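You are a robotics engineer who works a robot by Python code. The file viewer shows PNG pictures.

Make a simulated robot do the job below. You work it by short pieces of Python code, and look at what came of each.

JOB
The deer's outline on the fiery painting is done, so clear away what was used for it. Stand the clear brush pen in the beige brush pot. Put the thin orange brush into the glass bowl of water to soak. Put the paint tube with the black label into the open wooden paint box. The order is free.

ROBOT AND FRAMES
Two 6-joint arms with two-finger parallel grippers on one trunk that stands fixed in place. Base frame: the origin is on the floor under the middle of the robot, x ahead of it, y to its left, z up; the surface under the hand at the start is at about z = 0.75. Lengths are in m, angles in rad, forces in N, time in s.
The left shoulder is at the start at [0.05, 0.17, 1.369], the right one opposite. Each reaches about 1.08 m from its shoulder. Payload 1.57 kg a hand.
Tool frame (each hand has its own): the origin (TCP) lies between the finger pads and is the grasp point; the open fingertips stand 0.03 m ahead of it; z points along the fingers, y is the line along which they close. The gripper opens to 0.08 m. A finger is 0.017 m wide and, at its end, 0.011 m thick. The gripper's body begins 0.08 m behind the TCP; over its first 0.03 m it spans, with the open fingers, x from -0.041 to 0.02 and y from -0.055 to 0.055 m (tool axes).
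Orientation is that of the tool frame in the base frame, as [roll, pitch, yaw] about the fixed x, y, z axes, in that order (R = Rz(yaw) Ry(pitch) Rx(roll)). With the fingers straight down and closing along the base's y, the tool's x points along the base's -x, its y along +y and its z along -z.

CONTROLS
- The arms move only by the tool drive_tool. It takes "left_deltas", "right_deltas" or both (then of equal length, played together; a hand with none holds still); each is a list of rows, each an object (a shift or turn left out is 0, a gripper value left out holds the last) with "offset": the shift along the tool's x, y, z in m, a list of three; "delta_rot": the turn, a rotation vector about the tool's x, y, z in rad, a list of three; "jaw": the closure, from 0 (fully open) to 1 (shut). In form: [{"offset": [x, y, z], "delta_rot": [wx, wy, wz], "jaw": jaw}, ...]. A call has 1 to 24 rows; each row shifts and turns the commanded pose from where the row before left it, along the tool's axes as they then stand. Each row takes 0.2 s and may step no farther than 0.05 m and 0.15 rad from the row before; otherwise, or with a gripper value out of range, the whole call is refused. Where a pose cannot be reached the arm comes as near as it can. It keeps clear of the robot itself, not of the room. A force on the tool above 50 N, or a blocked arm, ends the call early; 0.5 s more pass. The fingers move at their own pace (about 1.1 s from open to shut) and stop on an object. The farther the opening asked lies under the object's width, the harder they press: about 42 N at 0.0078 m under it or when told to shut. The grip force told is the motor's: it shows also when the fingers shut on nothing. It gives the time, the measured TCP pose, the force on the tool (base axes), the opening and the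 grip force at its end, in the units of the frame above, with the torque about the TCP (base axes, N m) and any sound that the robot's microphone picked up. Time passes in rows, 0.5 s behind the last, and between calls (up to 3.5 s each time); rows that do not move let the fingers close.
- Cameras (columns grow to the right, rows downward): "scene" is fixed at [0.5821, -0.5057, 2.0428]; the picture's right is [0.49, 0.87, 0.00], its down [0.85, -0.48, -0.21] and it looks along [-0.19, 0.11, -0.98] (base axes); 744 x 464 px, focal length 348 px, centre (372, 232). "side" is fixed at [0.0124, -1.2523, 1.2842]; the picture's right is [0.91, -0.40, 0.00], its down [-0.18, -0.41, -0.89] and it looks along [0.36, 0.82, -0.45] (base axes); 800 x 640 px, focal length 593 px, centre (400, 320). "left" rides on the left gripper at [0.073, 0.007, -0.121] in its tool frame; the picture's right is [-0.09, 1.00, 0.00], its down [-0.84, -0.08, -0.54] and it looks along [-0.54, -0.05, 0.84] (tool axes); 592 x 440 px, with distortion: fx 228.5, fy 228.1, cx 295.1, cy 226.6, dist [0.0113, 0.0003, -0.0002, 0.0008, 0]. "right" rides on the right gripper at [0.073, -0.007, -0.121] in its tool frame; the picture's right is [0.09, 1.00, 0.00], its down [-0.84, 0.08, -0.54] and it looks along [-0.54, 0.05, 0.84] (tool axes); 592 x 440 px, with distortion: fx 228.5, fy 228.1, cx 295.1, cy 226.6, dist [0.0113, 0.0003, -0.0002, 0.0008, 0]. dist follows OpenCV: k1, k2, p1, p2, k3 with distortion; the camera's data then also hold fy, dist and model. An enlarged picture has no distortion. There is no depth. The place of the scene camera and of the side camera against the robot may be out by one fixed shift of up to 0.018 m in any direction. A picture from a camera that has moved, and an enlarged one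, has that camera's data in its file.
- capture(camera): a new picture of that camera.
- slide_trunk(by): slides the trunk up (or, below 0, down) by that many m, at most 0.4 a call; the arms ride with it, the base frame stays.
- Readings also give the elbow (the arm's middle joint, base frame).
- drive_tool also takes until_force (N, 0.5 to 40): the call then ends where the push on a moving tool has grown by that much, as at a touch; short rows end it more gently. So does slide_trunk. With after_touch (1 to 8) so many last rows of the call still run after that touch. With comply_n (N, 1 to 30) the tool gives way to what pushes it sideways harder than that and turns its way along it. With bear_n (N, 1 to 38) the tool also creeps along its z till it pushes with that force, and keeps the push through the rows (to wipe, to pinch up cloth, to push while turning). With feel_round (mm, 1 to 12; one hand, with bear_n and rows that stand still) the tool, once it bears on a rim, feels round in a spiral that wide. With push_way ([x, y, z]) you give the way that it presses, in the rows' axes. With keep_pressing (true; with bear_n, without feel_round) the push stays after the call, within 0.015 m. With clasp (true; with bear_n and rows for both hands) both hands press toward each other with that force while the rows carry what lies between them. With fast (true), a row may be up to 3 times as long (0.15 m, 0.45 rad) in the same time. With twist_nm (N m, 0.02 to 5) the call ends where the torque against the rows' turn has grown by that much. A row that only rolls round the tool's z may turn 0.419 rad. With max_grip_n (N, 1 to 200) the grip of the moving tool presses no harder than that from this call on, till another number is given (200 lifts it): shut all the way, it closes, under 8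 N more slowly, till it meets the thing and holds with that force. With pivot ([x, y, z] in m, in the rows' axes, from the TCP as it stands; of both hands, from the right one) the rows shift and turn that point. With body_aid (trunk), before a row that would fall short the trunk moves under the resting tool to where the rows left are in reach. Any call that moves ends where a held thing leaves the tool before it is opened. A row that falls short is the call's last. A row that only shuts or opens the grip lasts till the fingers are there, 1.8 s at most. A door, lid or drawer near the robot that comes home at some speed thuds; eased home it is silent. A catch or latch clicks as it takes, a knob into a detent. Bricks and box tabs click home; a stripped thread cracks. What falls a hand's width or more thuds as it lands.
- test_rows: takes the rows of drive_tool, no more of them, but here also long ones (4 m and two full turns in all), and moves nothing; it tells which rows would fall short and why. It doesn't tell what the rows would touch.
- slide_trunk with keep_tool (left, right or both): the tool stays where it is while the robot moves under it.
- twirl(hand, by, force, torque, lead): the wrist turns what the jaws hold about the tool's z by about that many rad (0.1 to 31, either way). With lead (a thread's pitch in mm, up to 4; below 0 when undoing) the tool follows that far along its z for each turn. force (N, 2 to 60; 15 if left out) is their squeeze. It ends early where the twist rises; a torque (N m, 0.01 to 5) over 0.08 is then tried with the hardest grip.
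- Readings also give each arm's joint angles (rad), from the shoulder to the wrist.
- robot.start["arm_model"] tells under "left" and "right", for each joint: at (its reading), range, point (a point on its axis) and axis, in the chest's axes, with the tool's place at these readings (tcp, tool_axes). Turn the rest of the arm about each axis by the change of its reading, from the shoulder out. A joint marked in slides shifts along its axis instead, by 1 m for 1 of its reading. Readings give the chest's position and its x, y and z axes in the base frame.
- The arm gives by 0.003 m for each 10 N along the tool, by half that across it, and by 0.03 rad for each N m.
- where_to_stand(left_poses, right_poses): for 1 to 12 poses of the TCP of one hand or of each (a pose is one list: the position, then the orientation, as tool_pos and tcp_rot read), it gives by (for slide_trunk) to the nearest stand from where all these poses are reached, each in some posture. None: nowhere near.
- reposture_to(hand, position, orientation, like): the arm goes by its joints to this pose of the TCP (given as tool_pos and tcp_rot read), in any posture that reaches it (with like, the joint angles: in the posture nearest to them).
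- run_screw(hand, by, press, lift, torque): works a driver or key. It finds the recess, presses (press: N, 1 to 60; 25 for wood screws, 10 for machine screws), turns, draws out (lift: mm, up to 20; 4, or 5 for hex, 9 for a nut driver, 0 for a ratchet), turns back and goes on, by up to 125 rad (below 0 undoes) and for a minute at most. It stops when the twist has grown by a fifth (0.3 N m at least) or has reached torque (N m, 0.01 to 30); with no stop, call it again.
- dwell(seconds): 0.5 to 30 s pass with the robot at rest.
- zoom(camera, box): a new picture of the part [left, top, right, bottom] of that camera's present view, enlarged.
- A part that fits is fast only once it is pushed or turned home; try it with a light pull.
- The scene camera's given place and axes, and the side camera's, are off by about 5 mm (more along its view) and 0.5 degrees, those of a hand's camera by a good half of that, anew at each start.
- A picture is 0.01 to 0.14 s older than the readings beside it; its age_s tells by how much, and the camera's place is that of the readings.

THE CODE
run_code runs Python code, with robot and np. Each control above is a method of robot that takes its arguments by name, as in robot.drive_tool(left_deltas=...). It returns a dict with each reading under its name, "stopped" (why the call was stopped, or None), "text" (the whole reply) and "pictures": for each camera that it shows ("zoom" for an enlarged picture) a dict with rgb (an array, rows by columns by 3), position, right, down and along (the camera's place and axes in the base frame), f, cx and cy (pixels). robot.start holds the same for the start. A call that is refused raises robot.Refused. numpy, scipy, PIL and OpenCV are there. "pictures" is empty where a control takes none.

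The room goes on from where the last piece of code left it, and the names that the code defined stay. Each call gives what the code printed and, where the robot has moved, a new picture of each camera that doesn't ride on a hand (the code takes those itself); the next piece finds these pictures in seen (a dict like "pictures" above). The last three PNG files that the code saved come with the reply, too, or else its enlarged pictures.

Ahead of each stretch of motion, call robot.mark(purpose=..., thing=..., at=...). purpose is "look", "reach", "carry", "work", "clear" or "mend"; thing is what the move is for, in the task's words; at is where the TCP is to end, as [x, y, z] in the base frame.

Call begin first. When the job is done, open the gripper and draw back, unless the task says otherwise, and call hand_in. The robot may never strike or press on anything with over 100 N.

Request:
begin()

```text
The code runs in /workdir/runs/start0.
t: 0.0
left_tool_pos: [0.7926, 0.1699, 1.1496]
left_tcp_rot: [-3.141, 0.0, -3.141]
left_wrist_force: [0.2, -0.2, -0.2]
left_wrist_torque: [0.0, -0.01, 0.02]
left_finger_gap: 0.0801
left_gripper_force: 0.0
left_joint angles: [0.0, 0.0, 0.155, 0.187, 0.0, -1.571, 0.0]
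left_elbow: [0.693, 0.1701, 1.3696]
right_tool_pos: [0.0602, -0.6632, 1.1473]
right_tcp_rot: [3.142, 0.001, 3.14]
right_wrist_force: [-0.1, 0.2, -0.1]
right_wrist_torque: [0.01, 0.0, 0.01]
right_finger_gap: 0.0799
right_gripper_force: 0.0
right_joint angles: [1.55, 0.0, 0.054, 0.038, 0.0, -1.571, -1.55]
right_elbow: [0.0601, -0.56, 1.3698]
trunk travel left (down, up): [-0.874, 0.096]
chest position: [-0.0001, 0.0003, 1.3686]
chest axes: [[1.0, 0.0002, 0.0], [-0.0002, 1.0, 0.0007], [0.0, -0.0007, 1.0]]
at 0 s; pictures: scene, side
```

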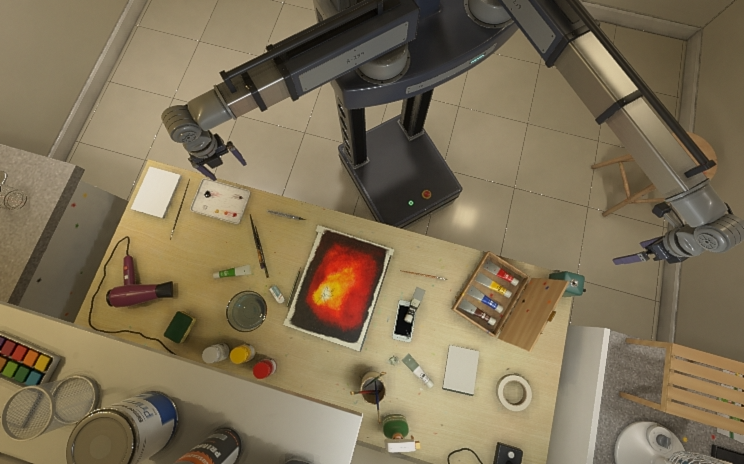

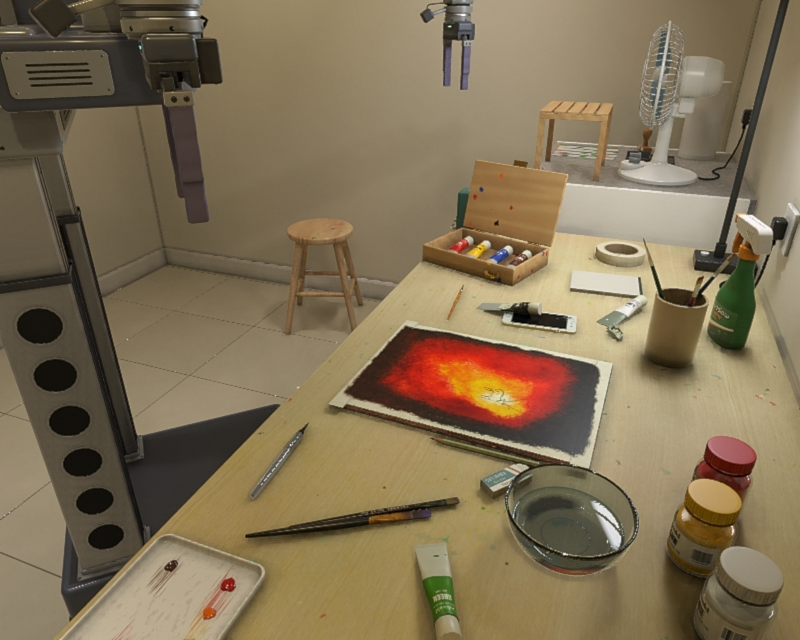

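```python
import json
print({k:v for k,v in robot.start.items() if k not in('pictures','text','arm_model')})
print(json.dumps(robot.start['arm_model'],default=lambda o:np.array(o).tolist()))
for c,p in robot.start['pictures'].items(): print(c,{k:v for k,v in p.items() if k!='rgb'})
from PIL import Image
def Z(cam,box,name):
    r=robot.zoom(camera=cam,box=box); p=r['pictures']['zoom']; Image.fromarray(p['rgb']).save(name); print(name,p['rgb'].shape,{k:v for k,v in p.items() if k!='rgb'}); return p
z1=Z('scene',[370,240,530,410],'z1.png')
z2=Z('scene',[170,180,330,340],'z2.png')
z3=Z('side',[420,230,720,380],'z3.png')
```

```text
{'stopped': None, 't': 0.0, 'left_tool_pos': [0.7926, 0.1699, 1.1496], 'left_tcp_rot': [-3.141, 0.0, -3.141], 'left_wrist_force': [0.2, -0.2, -0.2], 'left_wrist_torque': [0.0, -0.01, 0.02], 'left_finger_gap': 0.0801, 'left_gripper_force': 0.0, 'left_joint angles': [0.0, 0.0, 0.155, 0.187, 0.0, -1.571, 0.0], 'left_elbow': [0.693, 0.1701, 1.3696], 'right_tool_pos': [0.0602, -0.6632, 1.1473], 'right_tcp_rot': [3.142, 0.001, 3.14], 'right_wrist_force': [-0.1, 0.2, -0.1], 'right_wrist_torque': [0.01, 0.0, 0.01], 'right_finger_gap': 0.0799, 'right_gripper_force': 0.0, 'right_joint angles': [1.55, 0.0, 0.054, 0.038, 0.0, -1.571, -1.55], 'right_elbow': [0.0601, -0.56, 1.3698], 'trunk travel left (down, up)': [-0.874, 0.096], 'chest position': [-0.0001, 0.0003, 1.3686], 'chest axes': [[1.0, 0.0002, 0.0], [-0.0002, 1.0, 0.0007], [0.0, -0.0007, 1.0]]}
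{"left": {"at": [0.0, 0.0, 0.15499, 0.18762, 0.0, -1.57097, 0.0], "range": [[-1.8675, 1.8675], [0.0, 0.0], [0.0, 0.24435], [0.0, 0.24435], [-2.86234, 2.86234], [-2.00713, 2.00713], [-3.00197, 3.00197]], "point": [[0.05, 0.1709, -0.1094], [0.05, 0.1709, 0.0006], [0.485, 0.1709, 0.0006], [0.6926, 0.1709, 0.0006], [0.6926, 0.1709, 0.0006], [0.7926, 0.1709, 0.0006], [0.7926, 0.1709, -0.0644]], "axis": [[0.0, 0.0007, 1.0], [0.0, 0.0, 0.0], [1.0, 0.0, 0.0], [1.0, 0.0, 0.0], [-1.0, 0.0, 0.0], [0.0, -1.0, 0.0006], [0.0001, 0.0006, 1.0]], "slides": [false, false, true, true, false, false, false], "tcp": [0.7926, 0.1708, -0.2194], "tool_axes": [[-1.0, 0.0, 0.0001], [0.0, 1.0, -0.0006], [-0.0001, -0.0006, -1.0]]}, "right": {"at": [1.55003, 0.0, 0.05358, 0.0377, 0.0, -1.5708, -1.55003], "range": [[-1.8675, 1.8675], [0.0, 0.0], [0.0, 0.24435], [0.0, 0.24435], [-2.86234, 2.86234], [-2.00713, 2.00713], [-3.00197, 3.00197]], "point": [[0.05, -0.1691, -0.1092], [0.05, -0.1691, 0.0008], [0.0569, -0.5026, 0.001], [0.0581, -0.5604, 0.0011], [0.0581, -0.5604, 0.0011], [0.0602, -0.6604, 0.0011], [0.0602, -0.6604, -0.0639]], "axis": [[0.0, -0.0007, -1.0], [0.0, 0.0, 0.0], [0.0208, -0.9998, 0.0007], [0.0208, -0.9998, 0.0007], [0.0208, -0.9998, 0.0007], [-0.9998, -0.0208, 0.0001], [0.0, -0.0007, -1.0]], "slides": [false, false, true, true, false, false, false], "tcp": [0.0602, -0.6605, -0.2189], "tool_axes": [[-1.0, -0.0001, 0.0], [-0.0001, 1.0, -0.0007], [0.0, -0.0007, -1.0]]}}
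scene {'position': array([ 0.5821, -0.5057,  2.0428]), 'right': array([0.491 , 0.8712, 0.    ]), 'down': array([ 0.851 , -0.4796, -0.214 ]), 'along': array([-0.1865,  0.1051, -0.9768]), 'f': 348.2, 'cx': 372.0, 'cy': 232.0, 'age_s': 0.109}
right {'position': array([-0.0121, -0.6692,  1.2679]), 'right': array([-0.0907,  0.9959,  0.0012]), 'down': array([0.8368, 0.0754, 0.5423]), 'along': array([ 0.5399,  0.0502, -0.8402]), 'f': 228.5, 'cx': 295.1, 'cy': 226.6, 'fy': 228.1, 'dist': array([ 0.0113,  0.0003, -0.0002,  0.0008,  0.    ]), 'model': 'radial', 'age_s': 0.025}
left {'position': array([0.7185, 0.1755, 1.2709]), 'right': array([0.0927, 0.9957, 0.0011]), 'down': array([ 0.8366, -0.0785,  0.5423]), 'along': array([ 0.5399, -0.0494, -0.8403]), 'f': 228.5, 'cx': 295.1, 'cy': 226.6, 'fy': 228.1, 'dist': array([ 0.0113,  0.0003, -0.0002,  0.0008,  0.    ]), 'model': 'radial', 'age_s': 0.035}
side {'position': array([ 0.0124, -1.2523,  1.2842]), 'right': array([ 0.9147, -0.4042,  0.    ]), 'down': array([-0.1823, -0.4125, -0.8925]), 'along': array([ 0.3608,  0.8163, -0.451 ]), 'f': 593.2, 'cx': 400.0, 'cy': 320.0, 'age_s': 0.09}
z1.png (464, 744, 3) {'position': array([ 0.5821, -0.5057,  2.0428]), 'right': array([0.491 , 0.8712, 0.    ]), 'down': array([ 0.851 , -0.4796, -0.214 ]), 'along': array([-0.1865,  0.1051, -0.9768]), 'f': 950.3, 'cx': 159.1, 'cy': -21.8, 'age_s': 0.109}
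z2.png (464, 744, 3) {'position': array([ 0.5821, -0.5057,  2.0428]), 'right': array([0.491 , 0.8712, 0.    ]), 'down': array([ 0.851 , -0.4796, -0.214 ]), 'along': array([-0.1865,  0.1051, -0.9768]), 'f': 1009.6, 'cx': 725.8, 'cy': 150.8, 'age_s': 0.109}
z3.png (640, 800, 3) {'position': array([ 0.0124, -1.2523,  1.2842]), 'right': array([ 0.9147, -0.4042,  0.    ]), 'down': array([-0.1823, -0.4125, -0.8925]), 'along': array([ 0.3608,  0.8163, -0.451 ]), 'f': 1581.9, 'cx': -53.3, 'cy': 360.0, 'age_s': 0.09}
at 0 s; pictures: z1.png, z2.png, z3.png
```

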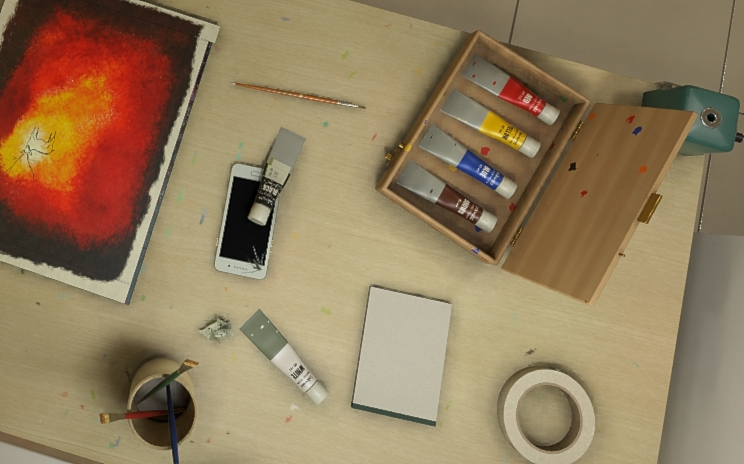

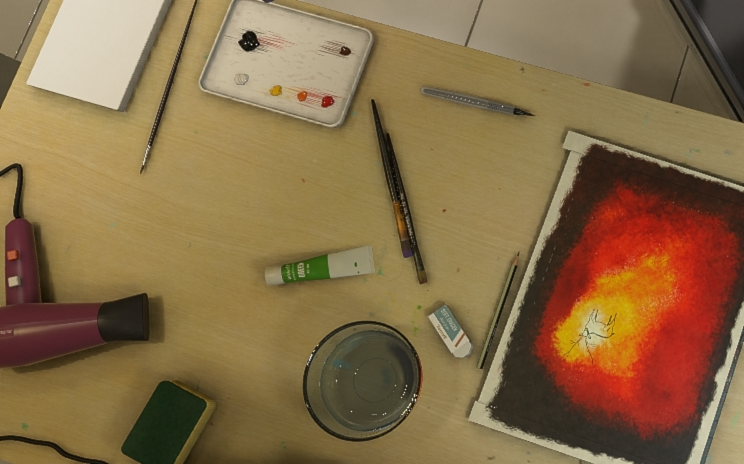

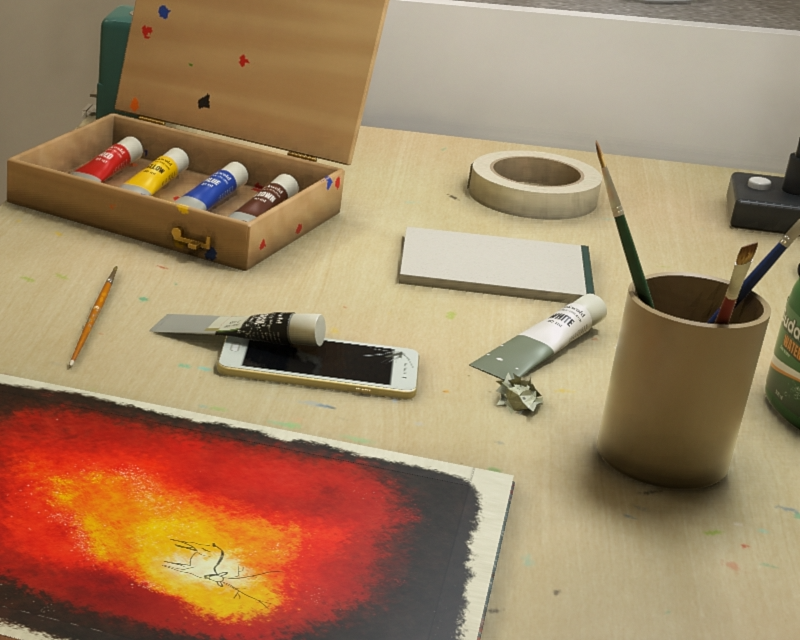

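```python
def ray(p,u,v):
    if 'dist' in p:
        import cv2
        K=np.array([[p['f'],0,p['cx']],[0,p['fy'],p['cy']],[0,0,1]])
        x,y=cv2.undistortPoints(np.array([[[u,v]]],float),K,np.array(p['dist'],float))[0,0]
    else: x=(u-p['cx'])/p['f']; y=(v-p['cy'])/p['f']
    d=np.array(p['along'])+x*np.array(p['right'])+y*np.array(p['down']); return np.array(p['position']),d/np.linalg.norm(d)
def onz(p,u,v,z):
    o,d=ray(p,u,v); return o+d*(z-o[2])/d[2]
def tri(*obs):
    A=np.zeros((3,3));b=np.zeros(3);rs=[]
    for p,u,v in obs:
        o,d=ray(p,u,v);M=np.eye(3)-np.outer(d,d);A+=M;b+=M@o;rs.append((o,M))
    X=np.linalg.solve(A,b); return X,[round(float(np.linalg.norm(M@(X-o))),4) for o,M in rs]
def proj(p,X):
    d=np.array(X)-np.array(p['position']);z=d@p['along'];x=d@p['right']/z;y=d@p['down']/z
    if 'dist' in p:
        k1,k2,p1,p2,k3=p['dist'];r=x*x+y*y;c=1+k1*r+k2*r*r
        x,y=x*c+2*p1*x*y+p2*(r+2*x*x),y*c+p1*(r+2*y*y)+2*p2*x*y
    return np.array([p['cx']+p['f']*x,p['cy']+p.get('fy',p['f'])*y])
np.set_printoptions(precision=4,suppress=True)
S=robot.start['pictures']['scene'];D=robot.start['pictures']['side']
print('brush end',tri((z1,234,84),(z3,70,367)))
print('brush tip',tri((z1,366,107),(z3,116,266)))
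print('paint corner',tri((z1,128,303),(z3,513,477)))
print('pen tip',tri((z2,535,115),(D,308,423)))
print('pen end',tri((z2,421,90),(D,251,497)))
for n,(u,v) in dict(c1=(150,160),c2=(580,275),c3=(549,464),c4=(78,320)).items(): print(n,onz(S,u,v,.75))
Image.fromarray(robot.start['pictures']['left']['rgb']).save('l.png');Image.fromarray(robot.start['pictures']['right']['rgb']).save('r.png')
z4=Z('side',[220,400,480,560],'z4.png')
```

```text
brush end (array([ 0.5121, -0.35  ,  0.759 ]), [0.0023, 0.0023])
brush tip (array([ 0.6262, -0.2129,  0.765 ]), [0.0016, 0.0016])
paint corner (array([ 0.6887, -0.6112,  0.7667]), [0.001, 0.001])
pen tip (array([ 0.1734, -0.5615,  0.7652]), [0.0008, 0.0008])
pen end (array([ 0.0689, -0.6766,  0.7639]), [0.0011, 0.0011])
c1 [-0.3544 -0.9925  0.75  ]
c2 [0.8552 0.224  0.75  ]
c3 [ 1.3098 -0.2419  0.75  ]
c4 [ 0.098  -1.4484  0.75  ]
z4.png (640, 800, 3) {'position': array([ 0.0124, -1.2523,  1.2842]), 'right': array([ 0.9147, -0.4042,  0.    ]), 'down': array([-0.1823, -0.4125, -0.8925]), 'along': array([ 0.3608,  0.8163, -0.451 ]), 'f': 1825.3, 'cx': 553.8, 'cy': -172.3, 'age_s': 0.09}
at 0 s; pictures: l.png, r.png, z4.png
```

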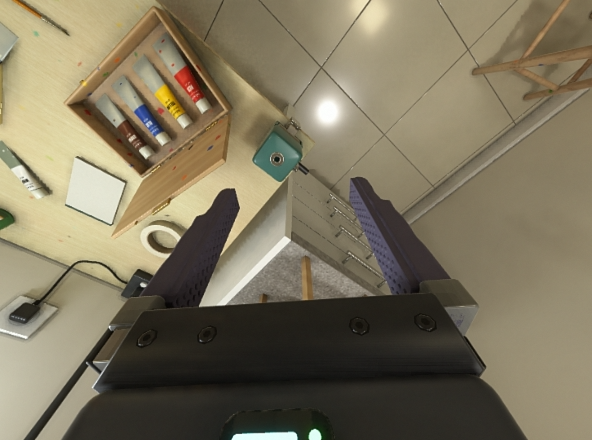

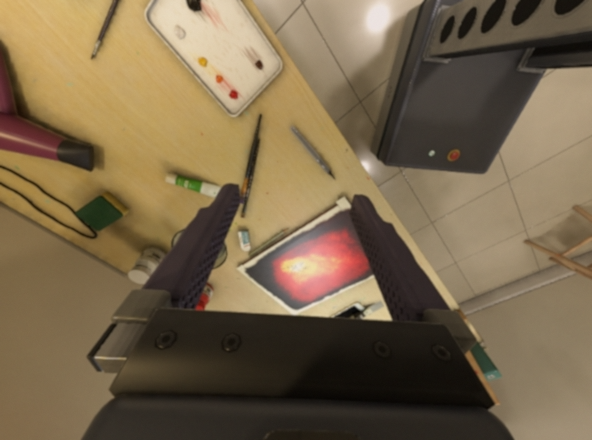

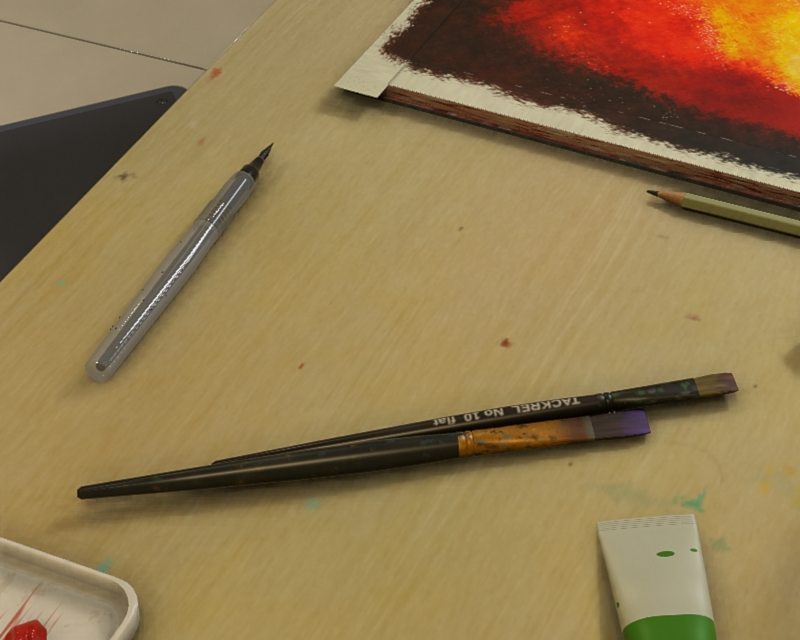

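```python
zp1=Z('scene',[335,355,425,425],'z1.png')
zp2=Z('side',[600,225,770,385],'z2.png')
zb1=Z('scene',[210,280,290,340],'z3.png')
```

```text
z1.png (464, 744, 3) {'position': array([ 0.5821, -0.5057,  2.0428]), 'right': array([0.491 , 0.8712, 0.    ]), 'down': array([ 0.851 , -0.4796, -0.214 ]), 'along': array([-0.1865,  0.1051, -0.9768]), 'f': 2307.8, 'cx': 319.0, 'cy': -815.3, 'age_s': 0.109}
z2.png (640, 800, 3) {'position': array([ 0.0124, -1.2523,  1.2842]), 'right': array([ 0.9147, -0.4042,  0.    ]), 'down': array([-0.1823, -0.4125, -0.8925]), 'along': array([ 0.3608,  0.8163, -0.451 ]), 'f': 2372.9, 'cx': -740.0, 'cy': 380.0, 'age_s': 0.09}
z3.png (464, 744, 3) {'position': array([ 0.5821, -0.5057,  2.0428]), 'right': array([0.491 , 0.8712, 0.    ]), 'down': array([ 0.851 , -0.4796, -0.214 ]), 'along': array([-0.1865,  0.1051, -0.9768]), 'f': 2692.4, 'cx': 1315.5, 'cy': -371.2, 'age_s': 0.109}
at 0 s; pictures: z1.png, z2.png, z3.png
```

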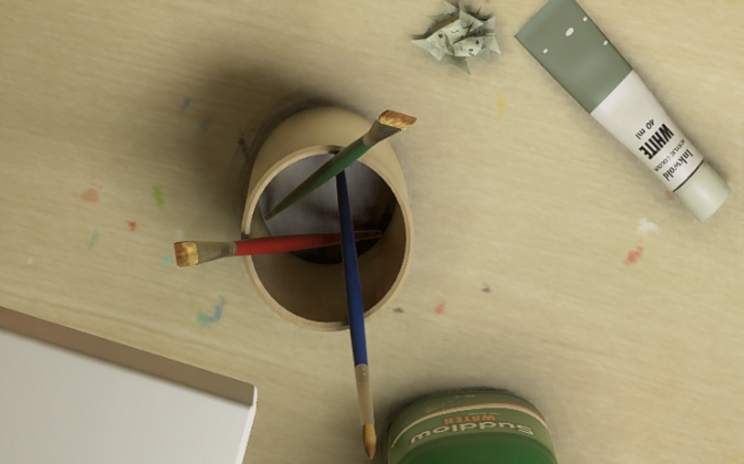

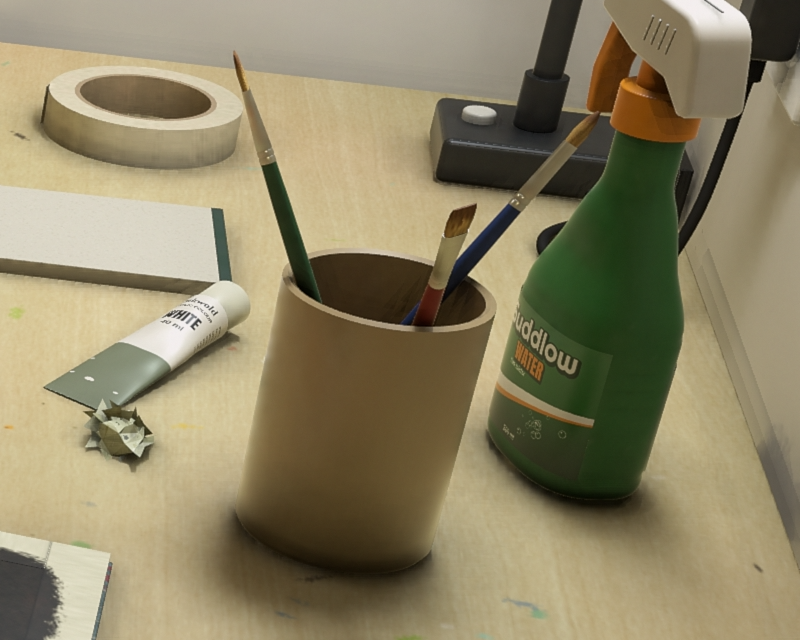

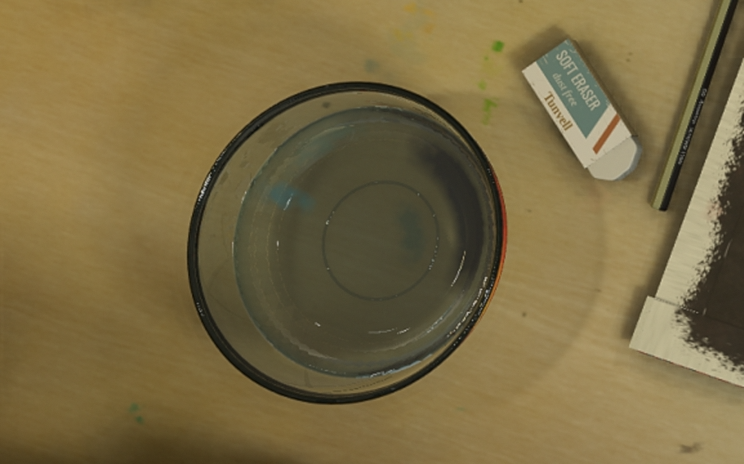

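```python
zb2=Z('side',[485,445,655,585],'z1.png')
zx1=Z('scene',[440,240,580,360],'z2.png')
zx2=Z('side',[410,150,590,295],'z3.png')
```

```text
z1.png (640, 800, 3) {'position': array([ 0.0124, -1.2523,  1.2842]), 'right': array([ 0.9147, -0.4042,  0.    ]), 'down': array([-0.1823, -0.4125, -0.8925]), 'along': array([ 0.3608,  0.8163, -0.451 ]), 'f': 2711.8, 'cx': -377.1, 'cy': -571.4, 'age_s': 0.09}
z2.png (464, 744, 3) {'position': array([ 0.5821, -0.5057,  2.0428]), 'right': array([0.491 , 0.8712, 0.    ]), 'down': array([ 0.851 , -0.4796, -0.214 ]), 'along': array([-0.1865,  0.1051, -0.9768]), 'f': 1346.2, 'cx': -161.6, 'cy': -30.9, 'age_s': 0.109}
z3.png (640, 800, 3) {'position': array([ 0.0124, -1.2523,  1.2842]), 'right': array([ 0.9147, -0.4042,  0.    ]), 'down': array([-0.1823, -0.4125, -0.8925]), 'along': array([ 0.3608,  0.8163, -0.451 ]), 'f': 2618.3, 'cx': -41.4, 'cy': 750.3, 'age_s': 0.09}
at 0 s; pictures: z1.png, z2.png, z3.png
```

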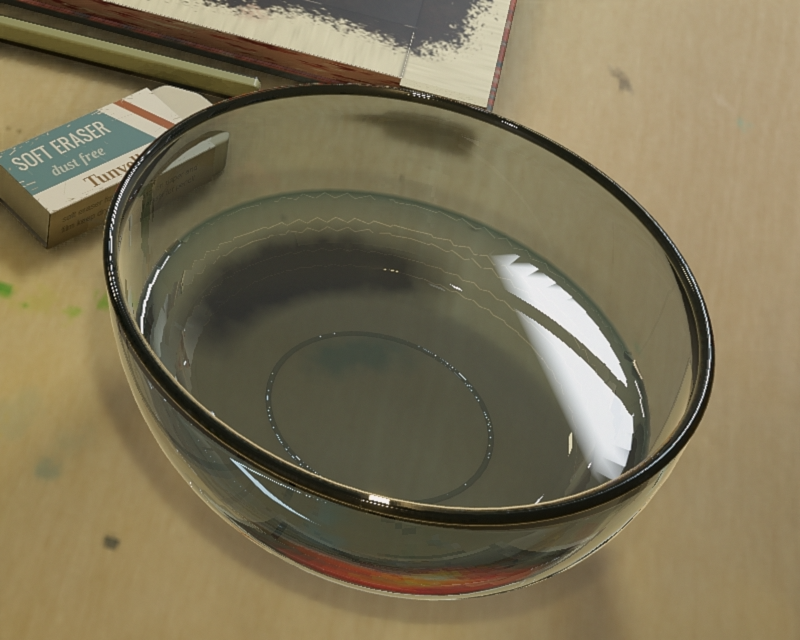

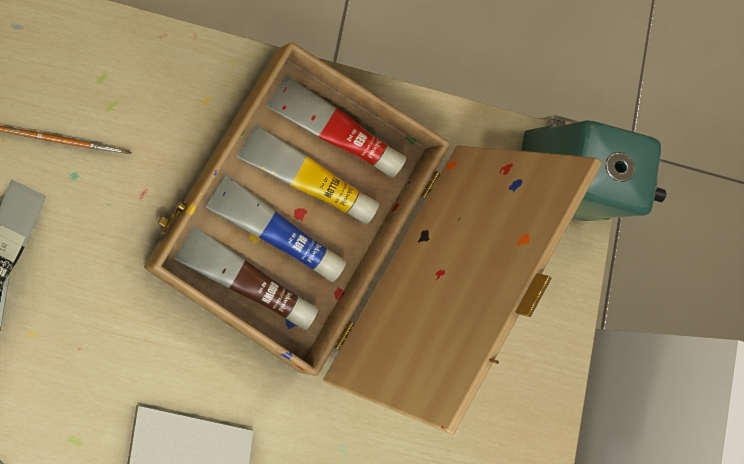

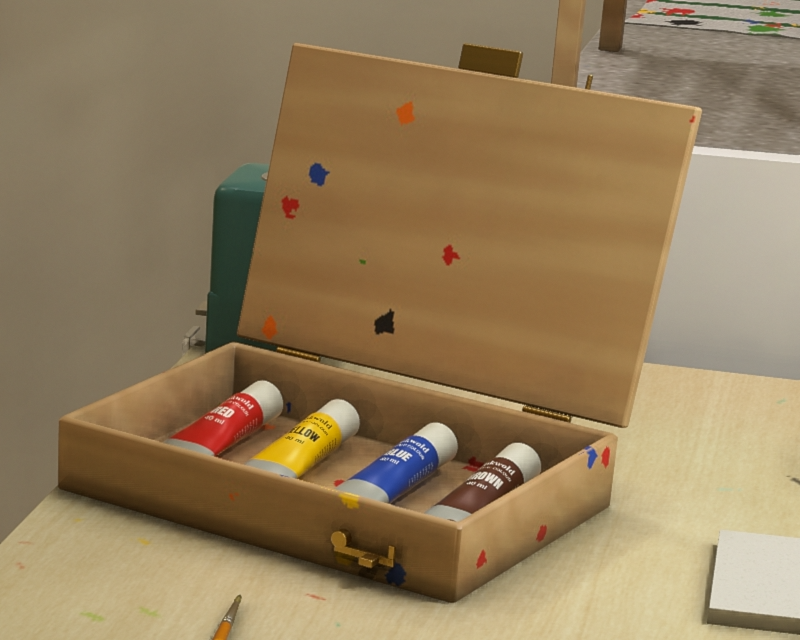

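```python
zt1=Z('scene',[375,262,465,347],'z1.png')
zt2=Z('side',[440,270,590,350],'z2.png')
zl=Z('left',[0,0,260,250],'z3.png')
```

```text
z1.png (464, 744, 3) {'position': array([ 0.5821, -0.5057,  2.0428]), 'right': array([0.491 , 0.8712, 0.    ]), 'down': array([ 0.851 , -0.4796, -0.214 ]), 'along': array([-0.1865,  0.1051, -0.9768]), 'f': 1900.5, 'cx': 110.0, 'cy': -163.8, 'age_s': 0.109}
z2.png (640, 800, 3) {'position': array([ 0.0124, -1.2523,  1.2842]), 'right': array([ 0.9147, -0.4042,  0.    ]), 'down': array([-0.1823, -0.4125, -0.8925]), 'along': array([ 0.3608,  0.8163, -0.451 ]), 'f': 3163.8, 'cx': -213.3, 'cy': 373.3, 'age_s': 0.09}
z3.png (444, 592, 3) {'position': array([0.7185, 0.1755, 1.2709]), 'right': array([0.0927, 0.9957, 0.0011]), 'down': array([ 0.8366, -0.0785,  0.5423]), 'along': array([ 0.5399, -0.0494, -0.8403]), 'f': 409.5, 'cx': 536.5, 'cy': 401.9, 'age_s': 0.035}
at 0 s; pictures: z1.png, z2.png, z3.png
```

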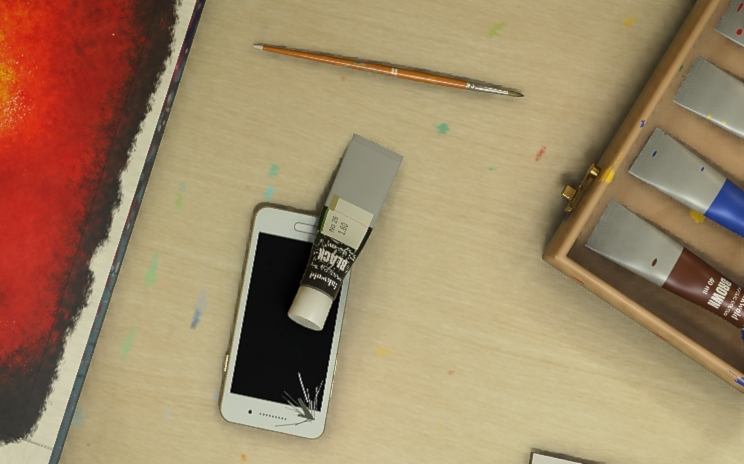

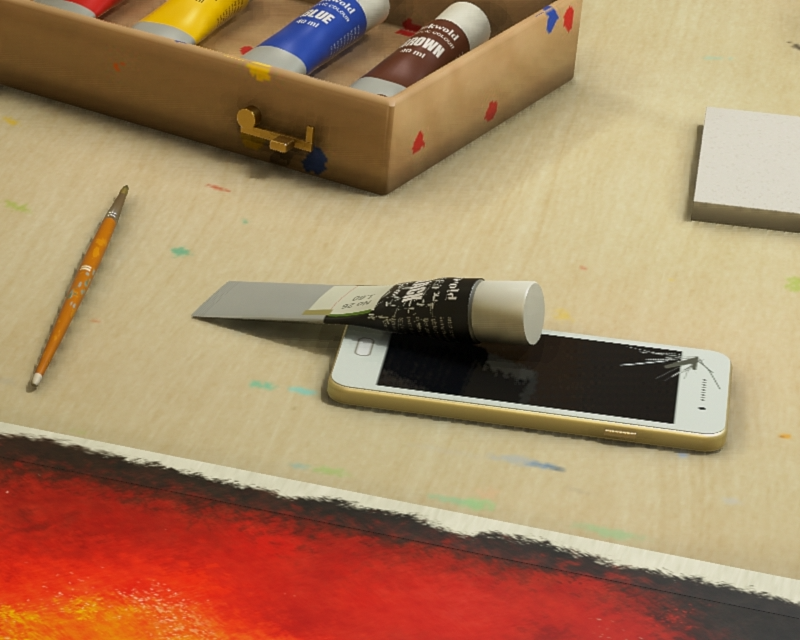

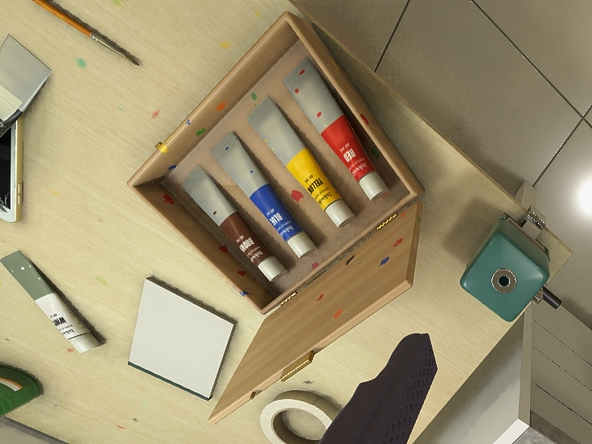

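```python
from scipy.optimize import least_squares
L0=robot.start['pictures']['left'];R0=robot.start['pictures']['right']
pts={
'box_fl':[(zx1,290,43),(zx2,60,419),(zl,286,12)],
'box_fr':[(zx1,146,266),(zx2,459,528),(zl,128,185)],
'box_br':[(zx1,317,375),(zx2,615,436),(zl,266,314)],
'box_bl':[(zx1,449,143),(zx2,233,343),(zl,424,190)],
'lid_tl':[(zx1,600,159),(zx2,294,44),(zl,412,286)],
'lid_tr':[(zx1,452,432),(zx2,700,109),(zl,211,421)],
'brush_tip':[(zt1,523,95),(zt2,126,186),(zl,139,65)],
'tube_c1':[(zt1,355,134),(zt2,193,316),(zl,9,35)],
'tube_c2':[(zt1,403,156),(zt2,229,282),(zl,52,72)],
'green_spot':[(zt1,443,128),(zt2,180,251),(zl,82,63)],
'red_spot':[(zt1,541,153),(zt2,218,187),(zl,126,114)],
}
for k,o in pts.items():
    print(k,'fixed',tri(*o[:2]),'sc+L',tri(o[0],o[2]),'sd+L',tri(o[1],o[2]))
print('brush end',tri((zt1,254,46),(zt2,34,386)))
print('cap end',tri((zt1,305,321),(zt2,534,313)))
print('phone c',tri((zt1,222,417),(zt2,722,432)))
def circ(obs,x0):
    def f(x):
        r=[]
        for p,uv in obs:
            for u,v in uv:
                X=onz(p,u,v,x[2]); r.append(np.linalg.norm(X[:2]-x[:2])-x[3])
        return r
    s=least_squares(f,x0); return s.x,np.abs(s.fun).max()
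print('pot',circ([(zp1,[(242,237),(413,238),(328,146),(328,331),(270,172),(385,305)]),(zp2,[(283,277),(496,304),(370,249),(400,331),(440,331),(330,313)])],[.9,-.7,.87,.045]))
print('bowl',circ([(zb1,[(187,255),(507,228),(358,82),(338,405),(240,128),(455,360)]),(zb2,[(104,255),(716,355),(340,83),(470,526),(600,168),(230,450)])],[.4,-.95,.81,.07]))
for n,a,b in [('green',(412,120),(236,52)),('red',(176,254),(466,206)),('blue',(371,458),(597,114))]: print(n,tri((zp1,*a),(zp2,*b)))
zr=Z('right',[200,90,380,225],'z1.png')
zpen=Z('scene',[255,195,325,238],'z2.png')
```

```text
box_fl fixed (array([ 0.6114, -0.0389,  0.8024]), [0.0023, 0.0023]) sc+L (array([ 0.6104, -0.0333,  0.7875]), [0.0036, 0.0036]) sd+L (array([ 0.6117, -0.0283,  0.7994]), [0.0023, 0.0023])
box_fr fixed (array([ 0.7177, -0.2648,  0.805 ]), [0.0018, 0.0018]) sc+L (array([ 0.7212, -0.2608,  0.7792]), [0.0008, 0.0008]) sd+L (array([ 0.7234, -0.2478,  0.7967]), [0.0037, 0.0037])
box_br fixed (array([ 0.8717, -0.1824,  0.8024]), [0.0023, 0.0023]) sc+L (array([ 0.8753, -0.1786,  0.7803]), [0.0034, 0.0034]) sd+L (array([ 0.872 , -0.1711,  0.796 ]), [0.0055, 0.0055])
box_bl fixed (array([0.7606, 0.0363, 0.8036]), [0.0022, 0.0022]) sc+L (array([0.7608, 0.0491, 0.7722]), [0.0061, 0.0061]) sd+L (array([0.7594, 0.0529, 0.798 ]), [0.0073, 0.0073])
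lid_tl fixed (array([0.8058, 0.0615, 0.9683]), [0.0022, 0.0022]) sc+L (array([0.8092, 0.0692, 0.9505]), [0.0021, 0.0021]) sd+L (array([0.8061, 0.0723, 0.9653]), [0.0033, 0.0033])
lid_tr fixed (array([ 0.9186, -0.1596,  0.9677]), [0.0015, 0.0015]) sc+L (array([ 0.9211, -0.1563,  0.9509]), [0.0039, 0.0039]) sd+L (array([ 0.9172, -0.1518,  0.9615]), [0.0067, 0.0067])
brush_tip fixed (array([ 0.6264, -0.2136,  0.7649]), [0.0019, 0.0019]) sc+L (array([ 0.6252, -0.2104,  0.7496]), [0.0033, 0.0033]) sd+L (array([ 0.6267, -0.2033,  0.7606]), [0.0031, 0.0031])
tube_c1 fixed (array([ 0.5935, -0.3242,  0.7607]), [0.0018, 0.0018]) sc+L (array([ 0.5919, -0.3226,  0.7475]), [0.0032, 0.0032]) sd+L (array([ 0.5935, -0.3153,  0.7565]), [0.003, 0.003])
tube_c2 fixed (array([ 0.6216, -0.3038,  0.7609]), [0.0018, 0.0018]) sc+L (array([ 0.6211, -0.3021,  0.747 ]), [0.0025, 0.0025]) sd+L (array([ 0.6225, -0.2946,  0.7565]), [0.0025, 0.0025])
green_spot fixed (array([ 0.6189, -0.2709,  0.7608]), [0.0018, 0.0018]) sc+L (array([ 0.6177, -0.2685,  0.7459]), [0.0032, 0.0032]) sd+L (array([ 0.6193, -0.2609,  0.7563]), [0.0031, 0.0031])
red_spot fixed (array([ 0.665 , -0.2227,  0.7613]), [0.0018, 0.0018]) sc+L (array([ 0.6634, -0.2266,  0.7759]), [0.0021, 0.0021]) sd+L (array([ 0.6588, -0.2324,  0.7669]), [0.0018, 0.0018])
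brush end (array([ 0.5097, -0.3534,  0.7617]), [0.0017, 0.0017])
cap end (array([ 0.6796, -0.4169,  0.7861]), [0.0015, 0.0015])
phone c (array([ 0.7063, -0.4927,  0.7683]), [0.0014, 0.0014])
pot (array([ 0.8025, -0.6242,  0.8745,  0.0408]), np.float64(0.001884093109637608))
bowl (array([ 0.3782, -0.8856,  0.8121,  0.0711]), np.float64(0.002009880750575871))
green (array([ 0.7618, -0.5595,  0.9629]), [0.0017, 0.0017])
red (array([ 0.7631, -0.6802,  0.9399]), [0.0012, 0.0012])
blue (array([ 0.8749, -0.6441,  0.9476]), [0.002, 0.002])
z1.png (444, 592, 3) {'position': array([-0.0121, -0.6692,  1.2679]), 'right': array([-0.0907,  0.9959,  0.0012]), 'down': array([0.8368, 0.0754, 0.5423]), 'along': array([ 0.5399,  0.0502, -0.8402]), 'f': 752.6, 'cx': 313.0, 'cy': 448.9, 'age_s': 0.025}
z2.png (464, 744, 3) {'position': array([ 0.5821, -0.5057,  2.0428]), 'right': array([0.491 , 0.8712, 0.    ]), 'down': array([ 0.851 , -0.4796, -0.214 ]), 'along': array([-0.1865,  0.1051, -0.9768]), 'f': 3700.4, 'cx': 1243.5, 'cy': 396.7, 'age_s': 0.109}
at 0 s; pictures: z1.png, z2.png
```

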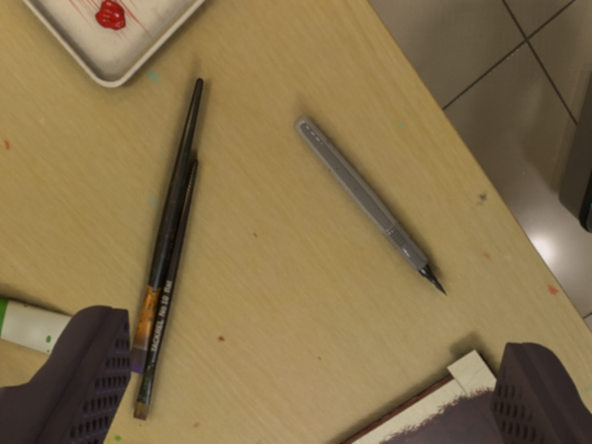

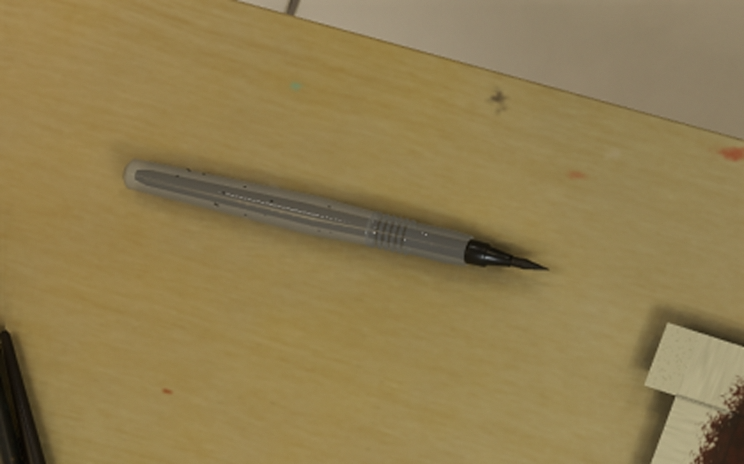

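```python
for dz in (0.02,0.05,0.1,0.3):
    r=robot.test_rows(right_deltas=[{'offset':[0,0,dz]}]); print(dz,r['text']);print()
r=robot.test_rows(left_deltas=[{'offset':[0.25,0.08,0]}]); print(r)
print(robot.where_to_stand(right_poses=[[0.13,-0.61,0.782,3.1416,0,3.1416]])['text'])
print(robot.where_to_stand(right_poses=[[0.79,-0.62,0.9,0,1.5708,0]])['text'])
```

```text
0.02 right hand would fall short: row 1 (row 1: the arm can't take that pose from this posture; short by 0.02 m and 0.0 rad; no clear posture reaches the last pose from here; with body_aid the robot looks for a place from which the rows are in reach)

0.05 right hand would fall short: row 1 (row 1: the arm can't take that pose from this posture; short by 0.05 m and 0.0 rad; the last pose is in reach with the trunk moved by -0.05 m; with body_aid the robot looks for a place from which the rows are in reach)

0.1 right hand would fall short: row 1 (row 1: the arm can't take that pose from this posture; short by 0.1 m and 0.0 rad; the last pose is in reach with the trunk moved by -0.1 m; with body_aid the robot looks for a place from which the rows are in reach)

0.3 right hand would fall short: row 1 (row 1: the arm can't take that pose from this posture; short by 0.3 m and 0.0 rad; the last pose is in reach with the trunk moved by -0.3 m; with body_aid the robot looks for a place from which the rows are in reach)

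{'stopped': None, 'text': 'every row is in reach', 'every row is in reach': '', 'pictures': {}}
by: None
by: None
at 0 s; pictures: scene, side
```

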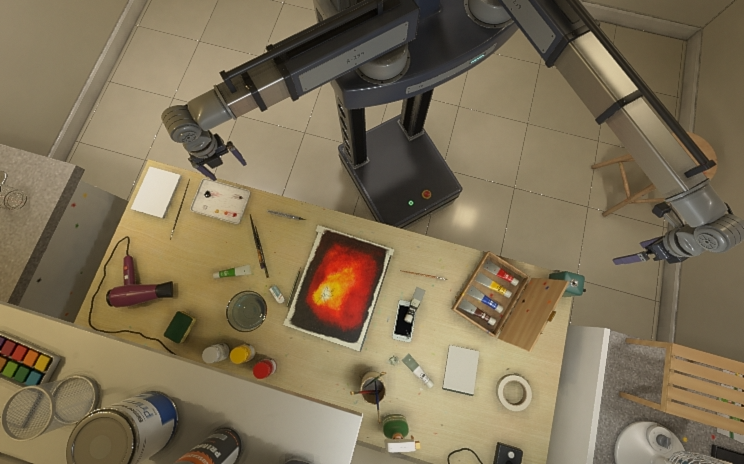

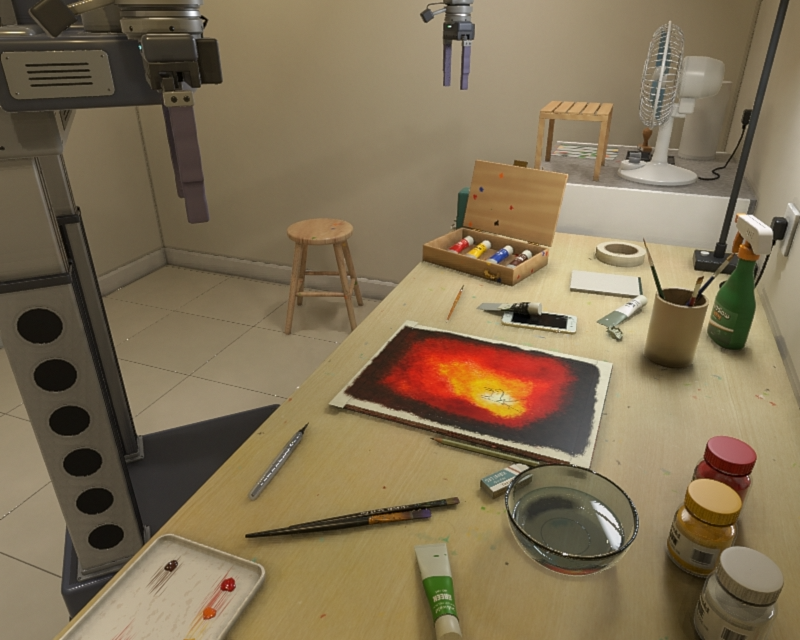

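```python
zf1=Z('side',[120,80,260,235],'z1.png')
zf2=Z('side',[400,0,520,100],'z2.png')
zf3=Z('scene',[170,115,270,195],'z3.png')
for nm,T,zz in (('R',np.array([0.0602,-0.6632,1.1173]),zf1),('L',np.array([0.7926,0.1699,1.1196]),zf2),('Rs',np.array([0.0602,-0.6632,1.1173]),zf3)):
    for dy in (-0.051,-0.04,0.04,0.051):
        print(nm,dy,[proj(zz,T+[dx,dy,0]).round(1) for dx in(-0.0085,0.0085)])
```

```text
z1.png (640, 800, 3) {'position': array([ 0.0124, -1.2523,  1.2842]), 'right': array([ 0.9147, -0.4042,  0.    ]), 'down': array([-0.1823, -0.4125, -0.8925]), 'along': array([ 0.3608,  0.8163, -0.451 ]), 'f': 2449.4, 'cx': 1267.1, 'cy': 991.0, 'age_s': 0.09}
z2.png (640, 800, 3) {'position': array([ 0.0124, -1.2523,  1.2842]), 'right': array([ 0.9147, -0.4042,  0.    ]), 'down': array([-0.1823, -0.4125, -0.8925]), 'along': array([ 0.3608,  0.8163, -0.451 ]), 'f': 3796.6, 'cx': 16.0, 'cy': 2048.0, 'age_s': 0.09}
z3.png (464, 744, 3) {'position': array([ 0.5821, -0.5057,  2.0428]), 'right': array([0.491 , 0.8712, 0.    ]), 'down': array([ 0.851 , -0.4796, -0.214 ]), 'along': array([-0.1865,  0.1051, -0.9768]), 'f': 2019.3, 'cx': 1253.6, 'cy': 678.6, 'age_s': 0.109}
R -0.051 [array([426. , 619.6]), array([506.9, 609.6])]
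R -0.04 [array([419.8, 605.1]), array([499.4, 595.5])]
R 0.04 [array([380.2, 512.8]), array([451.7, 505.2])]
R 0.051 [array([375.4, 501.7]), array([445.9, 494.3])]
L -0.051 [array([407.1, 605.2]), array([445.4, 603.2])]
L -0.04 [array([393.3, 602.3]), array([431.5, 600.3])]
L 0.04 [array([298. , 582.3]), array([334.9, 580.5])]
L 0.051 [array([285.5, 579.7]), array([322.3, 577.9])]
Rs -0.051 [array([343.7, 363. ]), array([358. , 391.9])]
Rs -0.04 [array([364.4, 352.5]), array([378.8, 381.3])]
Rs 0.04 [array([514.1, 277.1]), array([528.8, 305.4])]
Rs 0.051 [array([534.4, 266.8]), array([549.2, 295.1])]
at 0 s; pictures: z1.png, z2.png, z3.png
```

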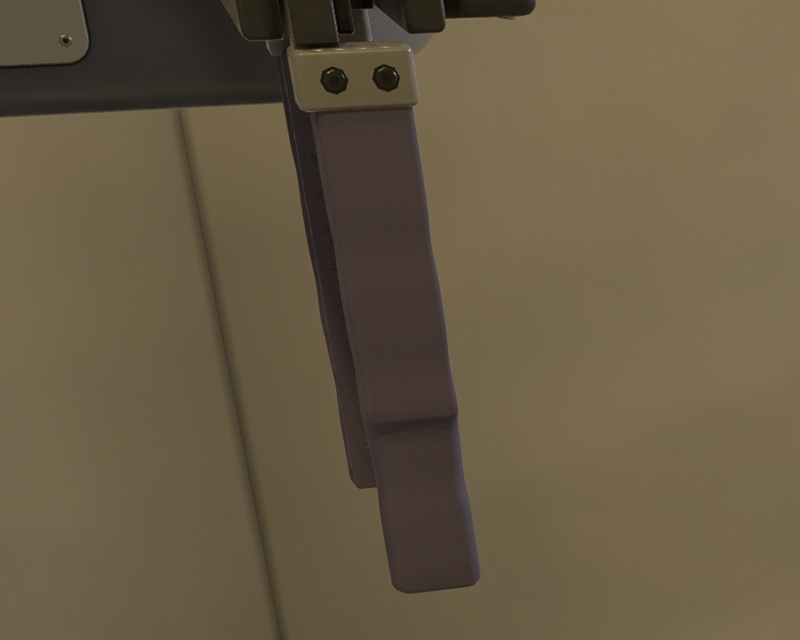

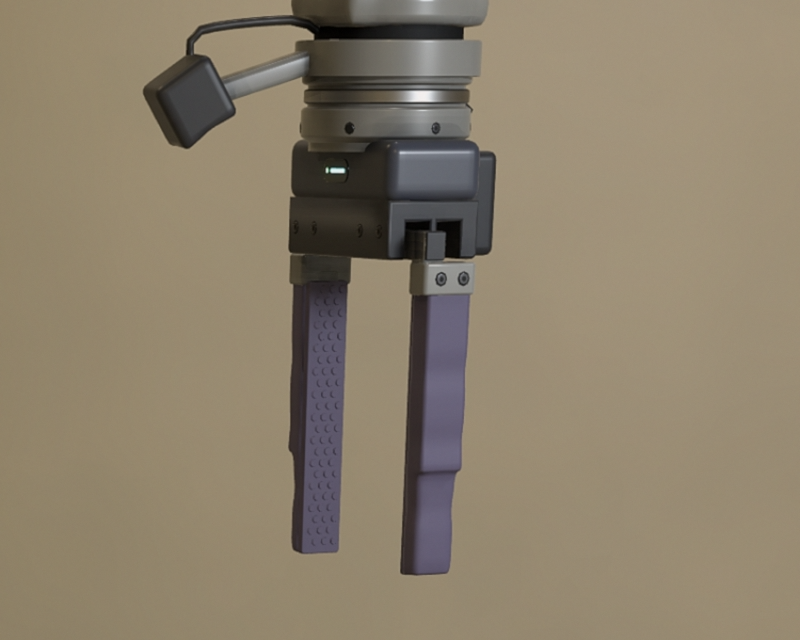

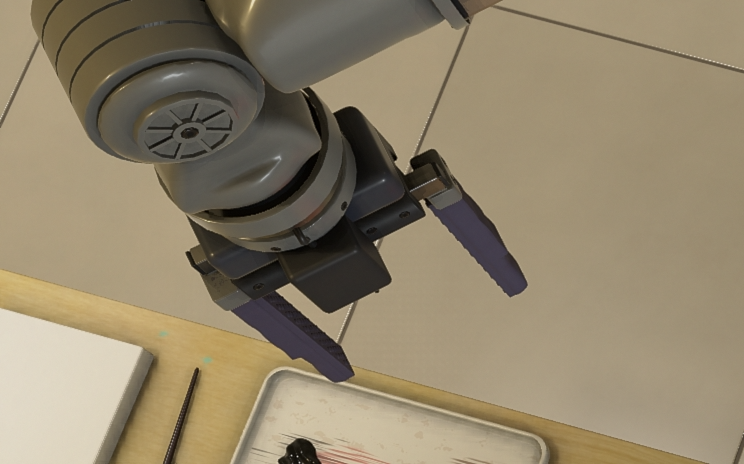

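```python
from scipy.spatial.transform import Rotation as Rot
def camid(p):
    for k,q in (('S',S),('D',D),('L',L0),('R',R0)):
        if np.allclose(p['position'],q['position']): return k
def adj(p,c):
    q=dict(p);Rm=Rot.from_rotvec(c[3:6]).as_matrix();q['position']=np.array(p['position'])+c[:3]
    for k in('right','down','along'): q[k]=Rm@np.array(p[k])
    return q
TR=np.array([0.0602,-0.6632,1.1173]);TL=np.array([0.7926,0.1699,1.1196])
ctrl=[(zf1,437,589,TR+[0,-.05,0]),(zf1,354,489,TR+[-.0085,.04,0]),(zf2,431,574,TL+[0,-.05,0]),(zf2,320,552.5,TL+[0,.04,0]),
      (zf3,511,297,TR+[.0085,.04,0]),(zf3,354,375,TR+[.0085,-.04,0])]
P={k:v for k,v in pts.items() if k!='red_spot'}
P.update({'pen_tip':[(zpen,549,269),(z4,273,143),(zr,446,295)],
'pen_end':[(zpen,124,174),(z4,96,376),(zr,300,121)],
'spot1':[(zpen,498,98),(z4,125,176),(zr,482,198)],
'spot2':[(zpen,167,391),(z4,506,343),(zr,221,339)],
'spot3':[(zpen,733,153),(z4,216,73),(zr,553,290)],
'tape':[(zpen,668,323),(z4,336,86),(zr,475,350)],
'brush_end':[(zt1,254,46),(zt2,34,386)],
'green':[(zp1,412,120),(zp2,236,52)],'blue':[(zp1,371,458),(zp2,597,114)],
})
names=list(P);ids='SDLR'
def res(x):
    C={k:x[6*i:6*i+6].copy() for i,k in enumerate(ids)};sh=x[24:27];r=[]
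    for k in 'SD': r+=list(C[k][:3]/0.005)+list(C[k][3:]/0.007);C[k][:3]+=sh
    for k in 'LR': r+=list(C[k][:3]/0.003)+list(C[k][3:]/0.005)
    r+=list(sh/0.01)
    def e(p,u,v,X,s):
        q=adj(p,C[camid(p)]);d=np.linalg.norm(X-q['position']);return list((proj(q,X)-[u,v])/q['f']*d/s)
    for p,u,v,X in ctrl: r+=e(p,u,v,X,0.001)
    for i,n in enumerate(names):
        for p,u,v in P[n]: r+=e(p,u,v,x[27+3*i:30+3*i],0.002 if n[:3] in('box','lid') else 0.001)
    return np.array(r)
x0=np.concatenate([np.zeros(27)]+[tri(*P[n])[0] for n in names])
sol=least_squares(res,x0,loss='soft_l1');x=sol.x
CC={k:x[6*i:6*i+6].copy() for i,k in enumerate(ids)}
for k in 'SD':CC[k][:3]+=x[24:27]
print(CC,np.abs(sol.fun).max(),np.sqrt(np.mean(sol.fun**2)))
X={n:x[27+3*i:30+3*i] for i,n in enumerate(names)}
for n in names: print(n,X[n])
def A(p):
    k=camid(p);return adj(p,CC[k])
print('cap end',tri((A(zt1),305,321),(A(zt2),534,313)))
print('phone c',tri((A(zt1),222,417),(A(zt2),722,432)))
print('pot',circ([(A(zp1),[(242,237),(413,238),(328,146),(328,331),(270,172),(385,305)]),(A(zp2),[(283,277),(496,304),(370,249),(400,331),(440,331),(330,313)])],[.9,-.7,.87,.045]))
print('bowl',circ([(A(zb1),[(187,255),(507,228),(358,82),(338,405),(240,128),(455,360)]),(A(zb2),[(104,255),(716,355),(340,83),(470,526),(600,168),(230,450)])],[.4,-.95,.81,.07]))
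print('water',circ([(A(zb1),[(233,250),(370,106),(365,378),(270,145)]),(A(zb2),[(138,320),(340,191),(650,420),(560,275),(200,220)])],[.4,-.95,.79,.06]))
print('bottom',circ([(A(zb1),[(323,243),(438,238),(383,182),(378,299)]),(A(zb2),[(268,400),(492,430),(355,333),(450,365)])],[.4,-.95,.76,.03]))
```

```text
{'S': array([ 0.0004,  0.0043, -0.0118,  0.0041, -0.0006,  0.0053]), 'D': array([ 0.0072,  0.0077, -0.0071, -0.002 ,  0.0025,  0.0024]), 'L': array([ 0.0013, -0.0011, -0.0007,  0.0014, -0.0068, -0.0014]), 'R': array([-0.0009, -0.0004,  0.0046,  0.0011,  0.0004, -0.0013])} 78.68030571383808 6.549136887015655
box_fl [ 0.6124 -0.0302  0.7917]
box_fr [ 0.7237 -0.2502  0.7903]
box_br [ 0.8732 -0.172   0.7903]
box_bl [0.7611 0.0498 0.789 ]
lid_tl [0.8069 0.071  0.957 ]
lid_tr [ 0.9182 -0.1513  0.957 ]
brush_tip [ 0.6276 -0.205   0.7546]
tube_c1 [ 0.5946 -0.3163  0.7515]
tube_c2 [ 0.6237 -0.2957  0.7513]
green_spot [ 0.6203 -0.2624  0.7508]
pen_tip [ 0.1785 -0.5538  0.7565]
pen_end [ 0.0724 -0.6697  0.754 ]
spot1 [ 0.1106 -0.5412  0.7495]
spot2 [ 0.225  -0.7227  0.7608]
spot3 [ 0.1703 -0.4764  0.7498]
tape [ 0.218  -0.5257  0.7599]
brush_end [ 0.5117 -0.3454  0.7521]
green [ 0.7639 -0.5508  0.9528]
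blue [ 0.8773 -0.6347  0.9372]
cap end (array([ 0.6816, -0.4081,  0.776 ]), [0.0004, 0.0004])
phone c (array([ 0.7087, -0.4836,  0.7581]), [0.0004, 0.0004])
pot (array([ 0.8047, -0.6153,  0.8649,  0.0405]), np.float64(0.0013715142933294483))
bowl (array([ 0.3828, -0.8769,  0.8031,  0.0709]), np.float64(0.0011841138007769175))
water (array([ 0.3812, -0.8778,  0.7776,  0.0602]), np.float64(0.0019618439700392273))
bottom (array([ 0.3828, -0.8765,  0.7602,  0.0264]), np.float64(0.0004414837709005408))
at 0 s; pictures: none, as the robot has not moved
```

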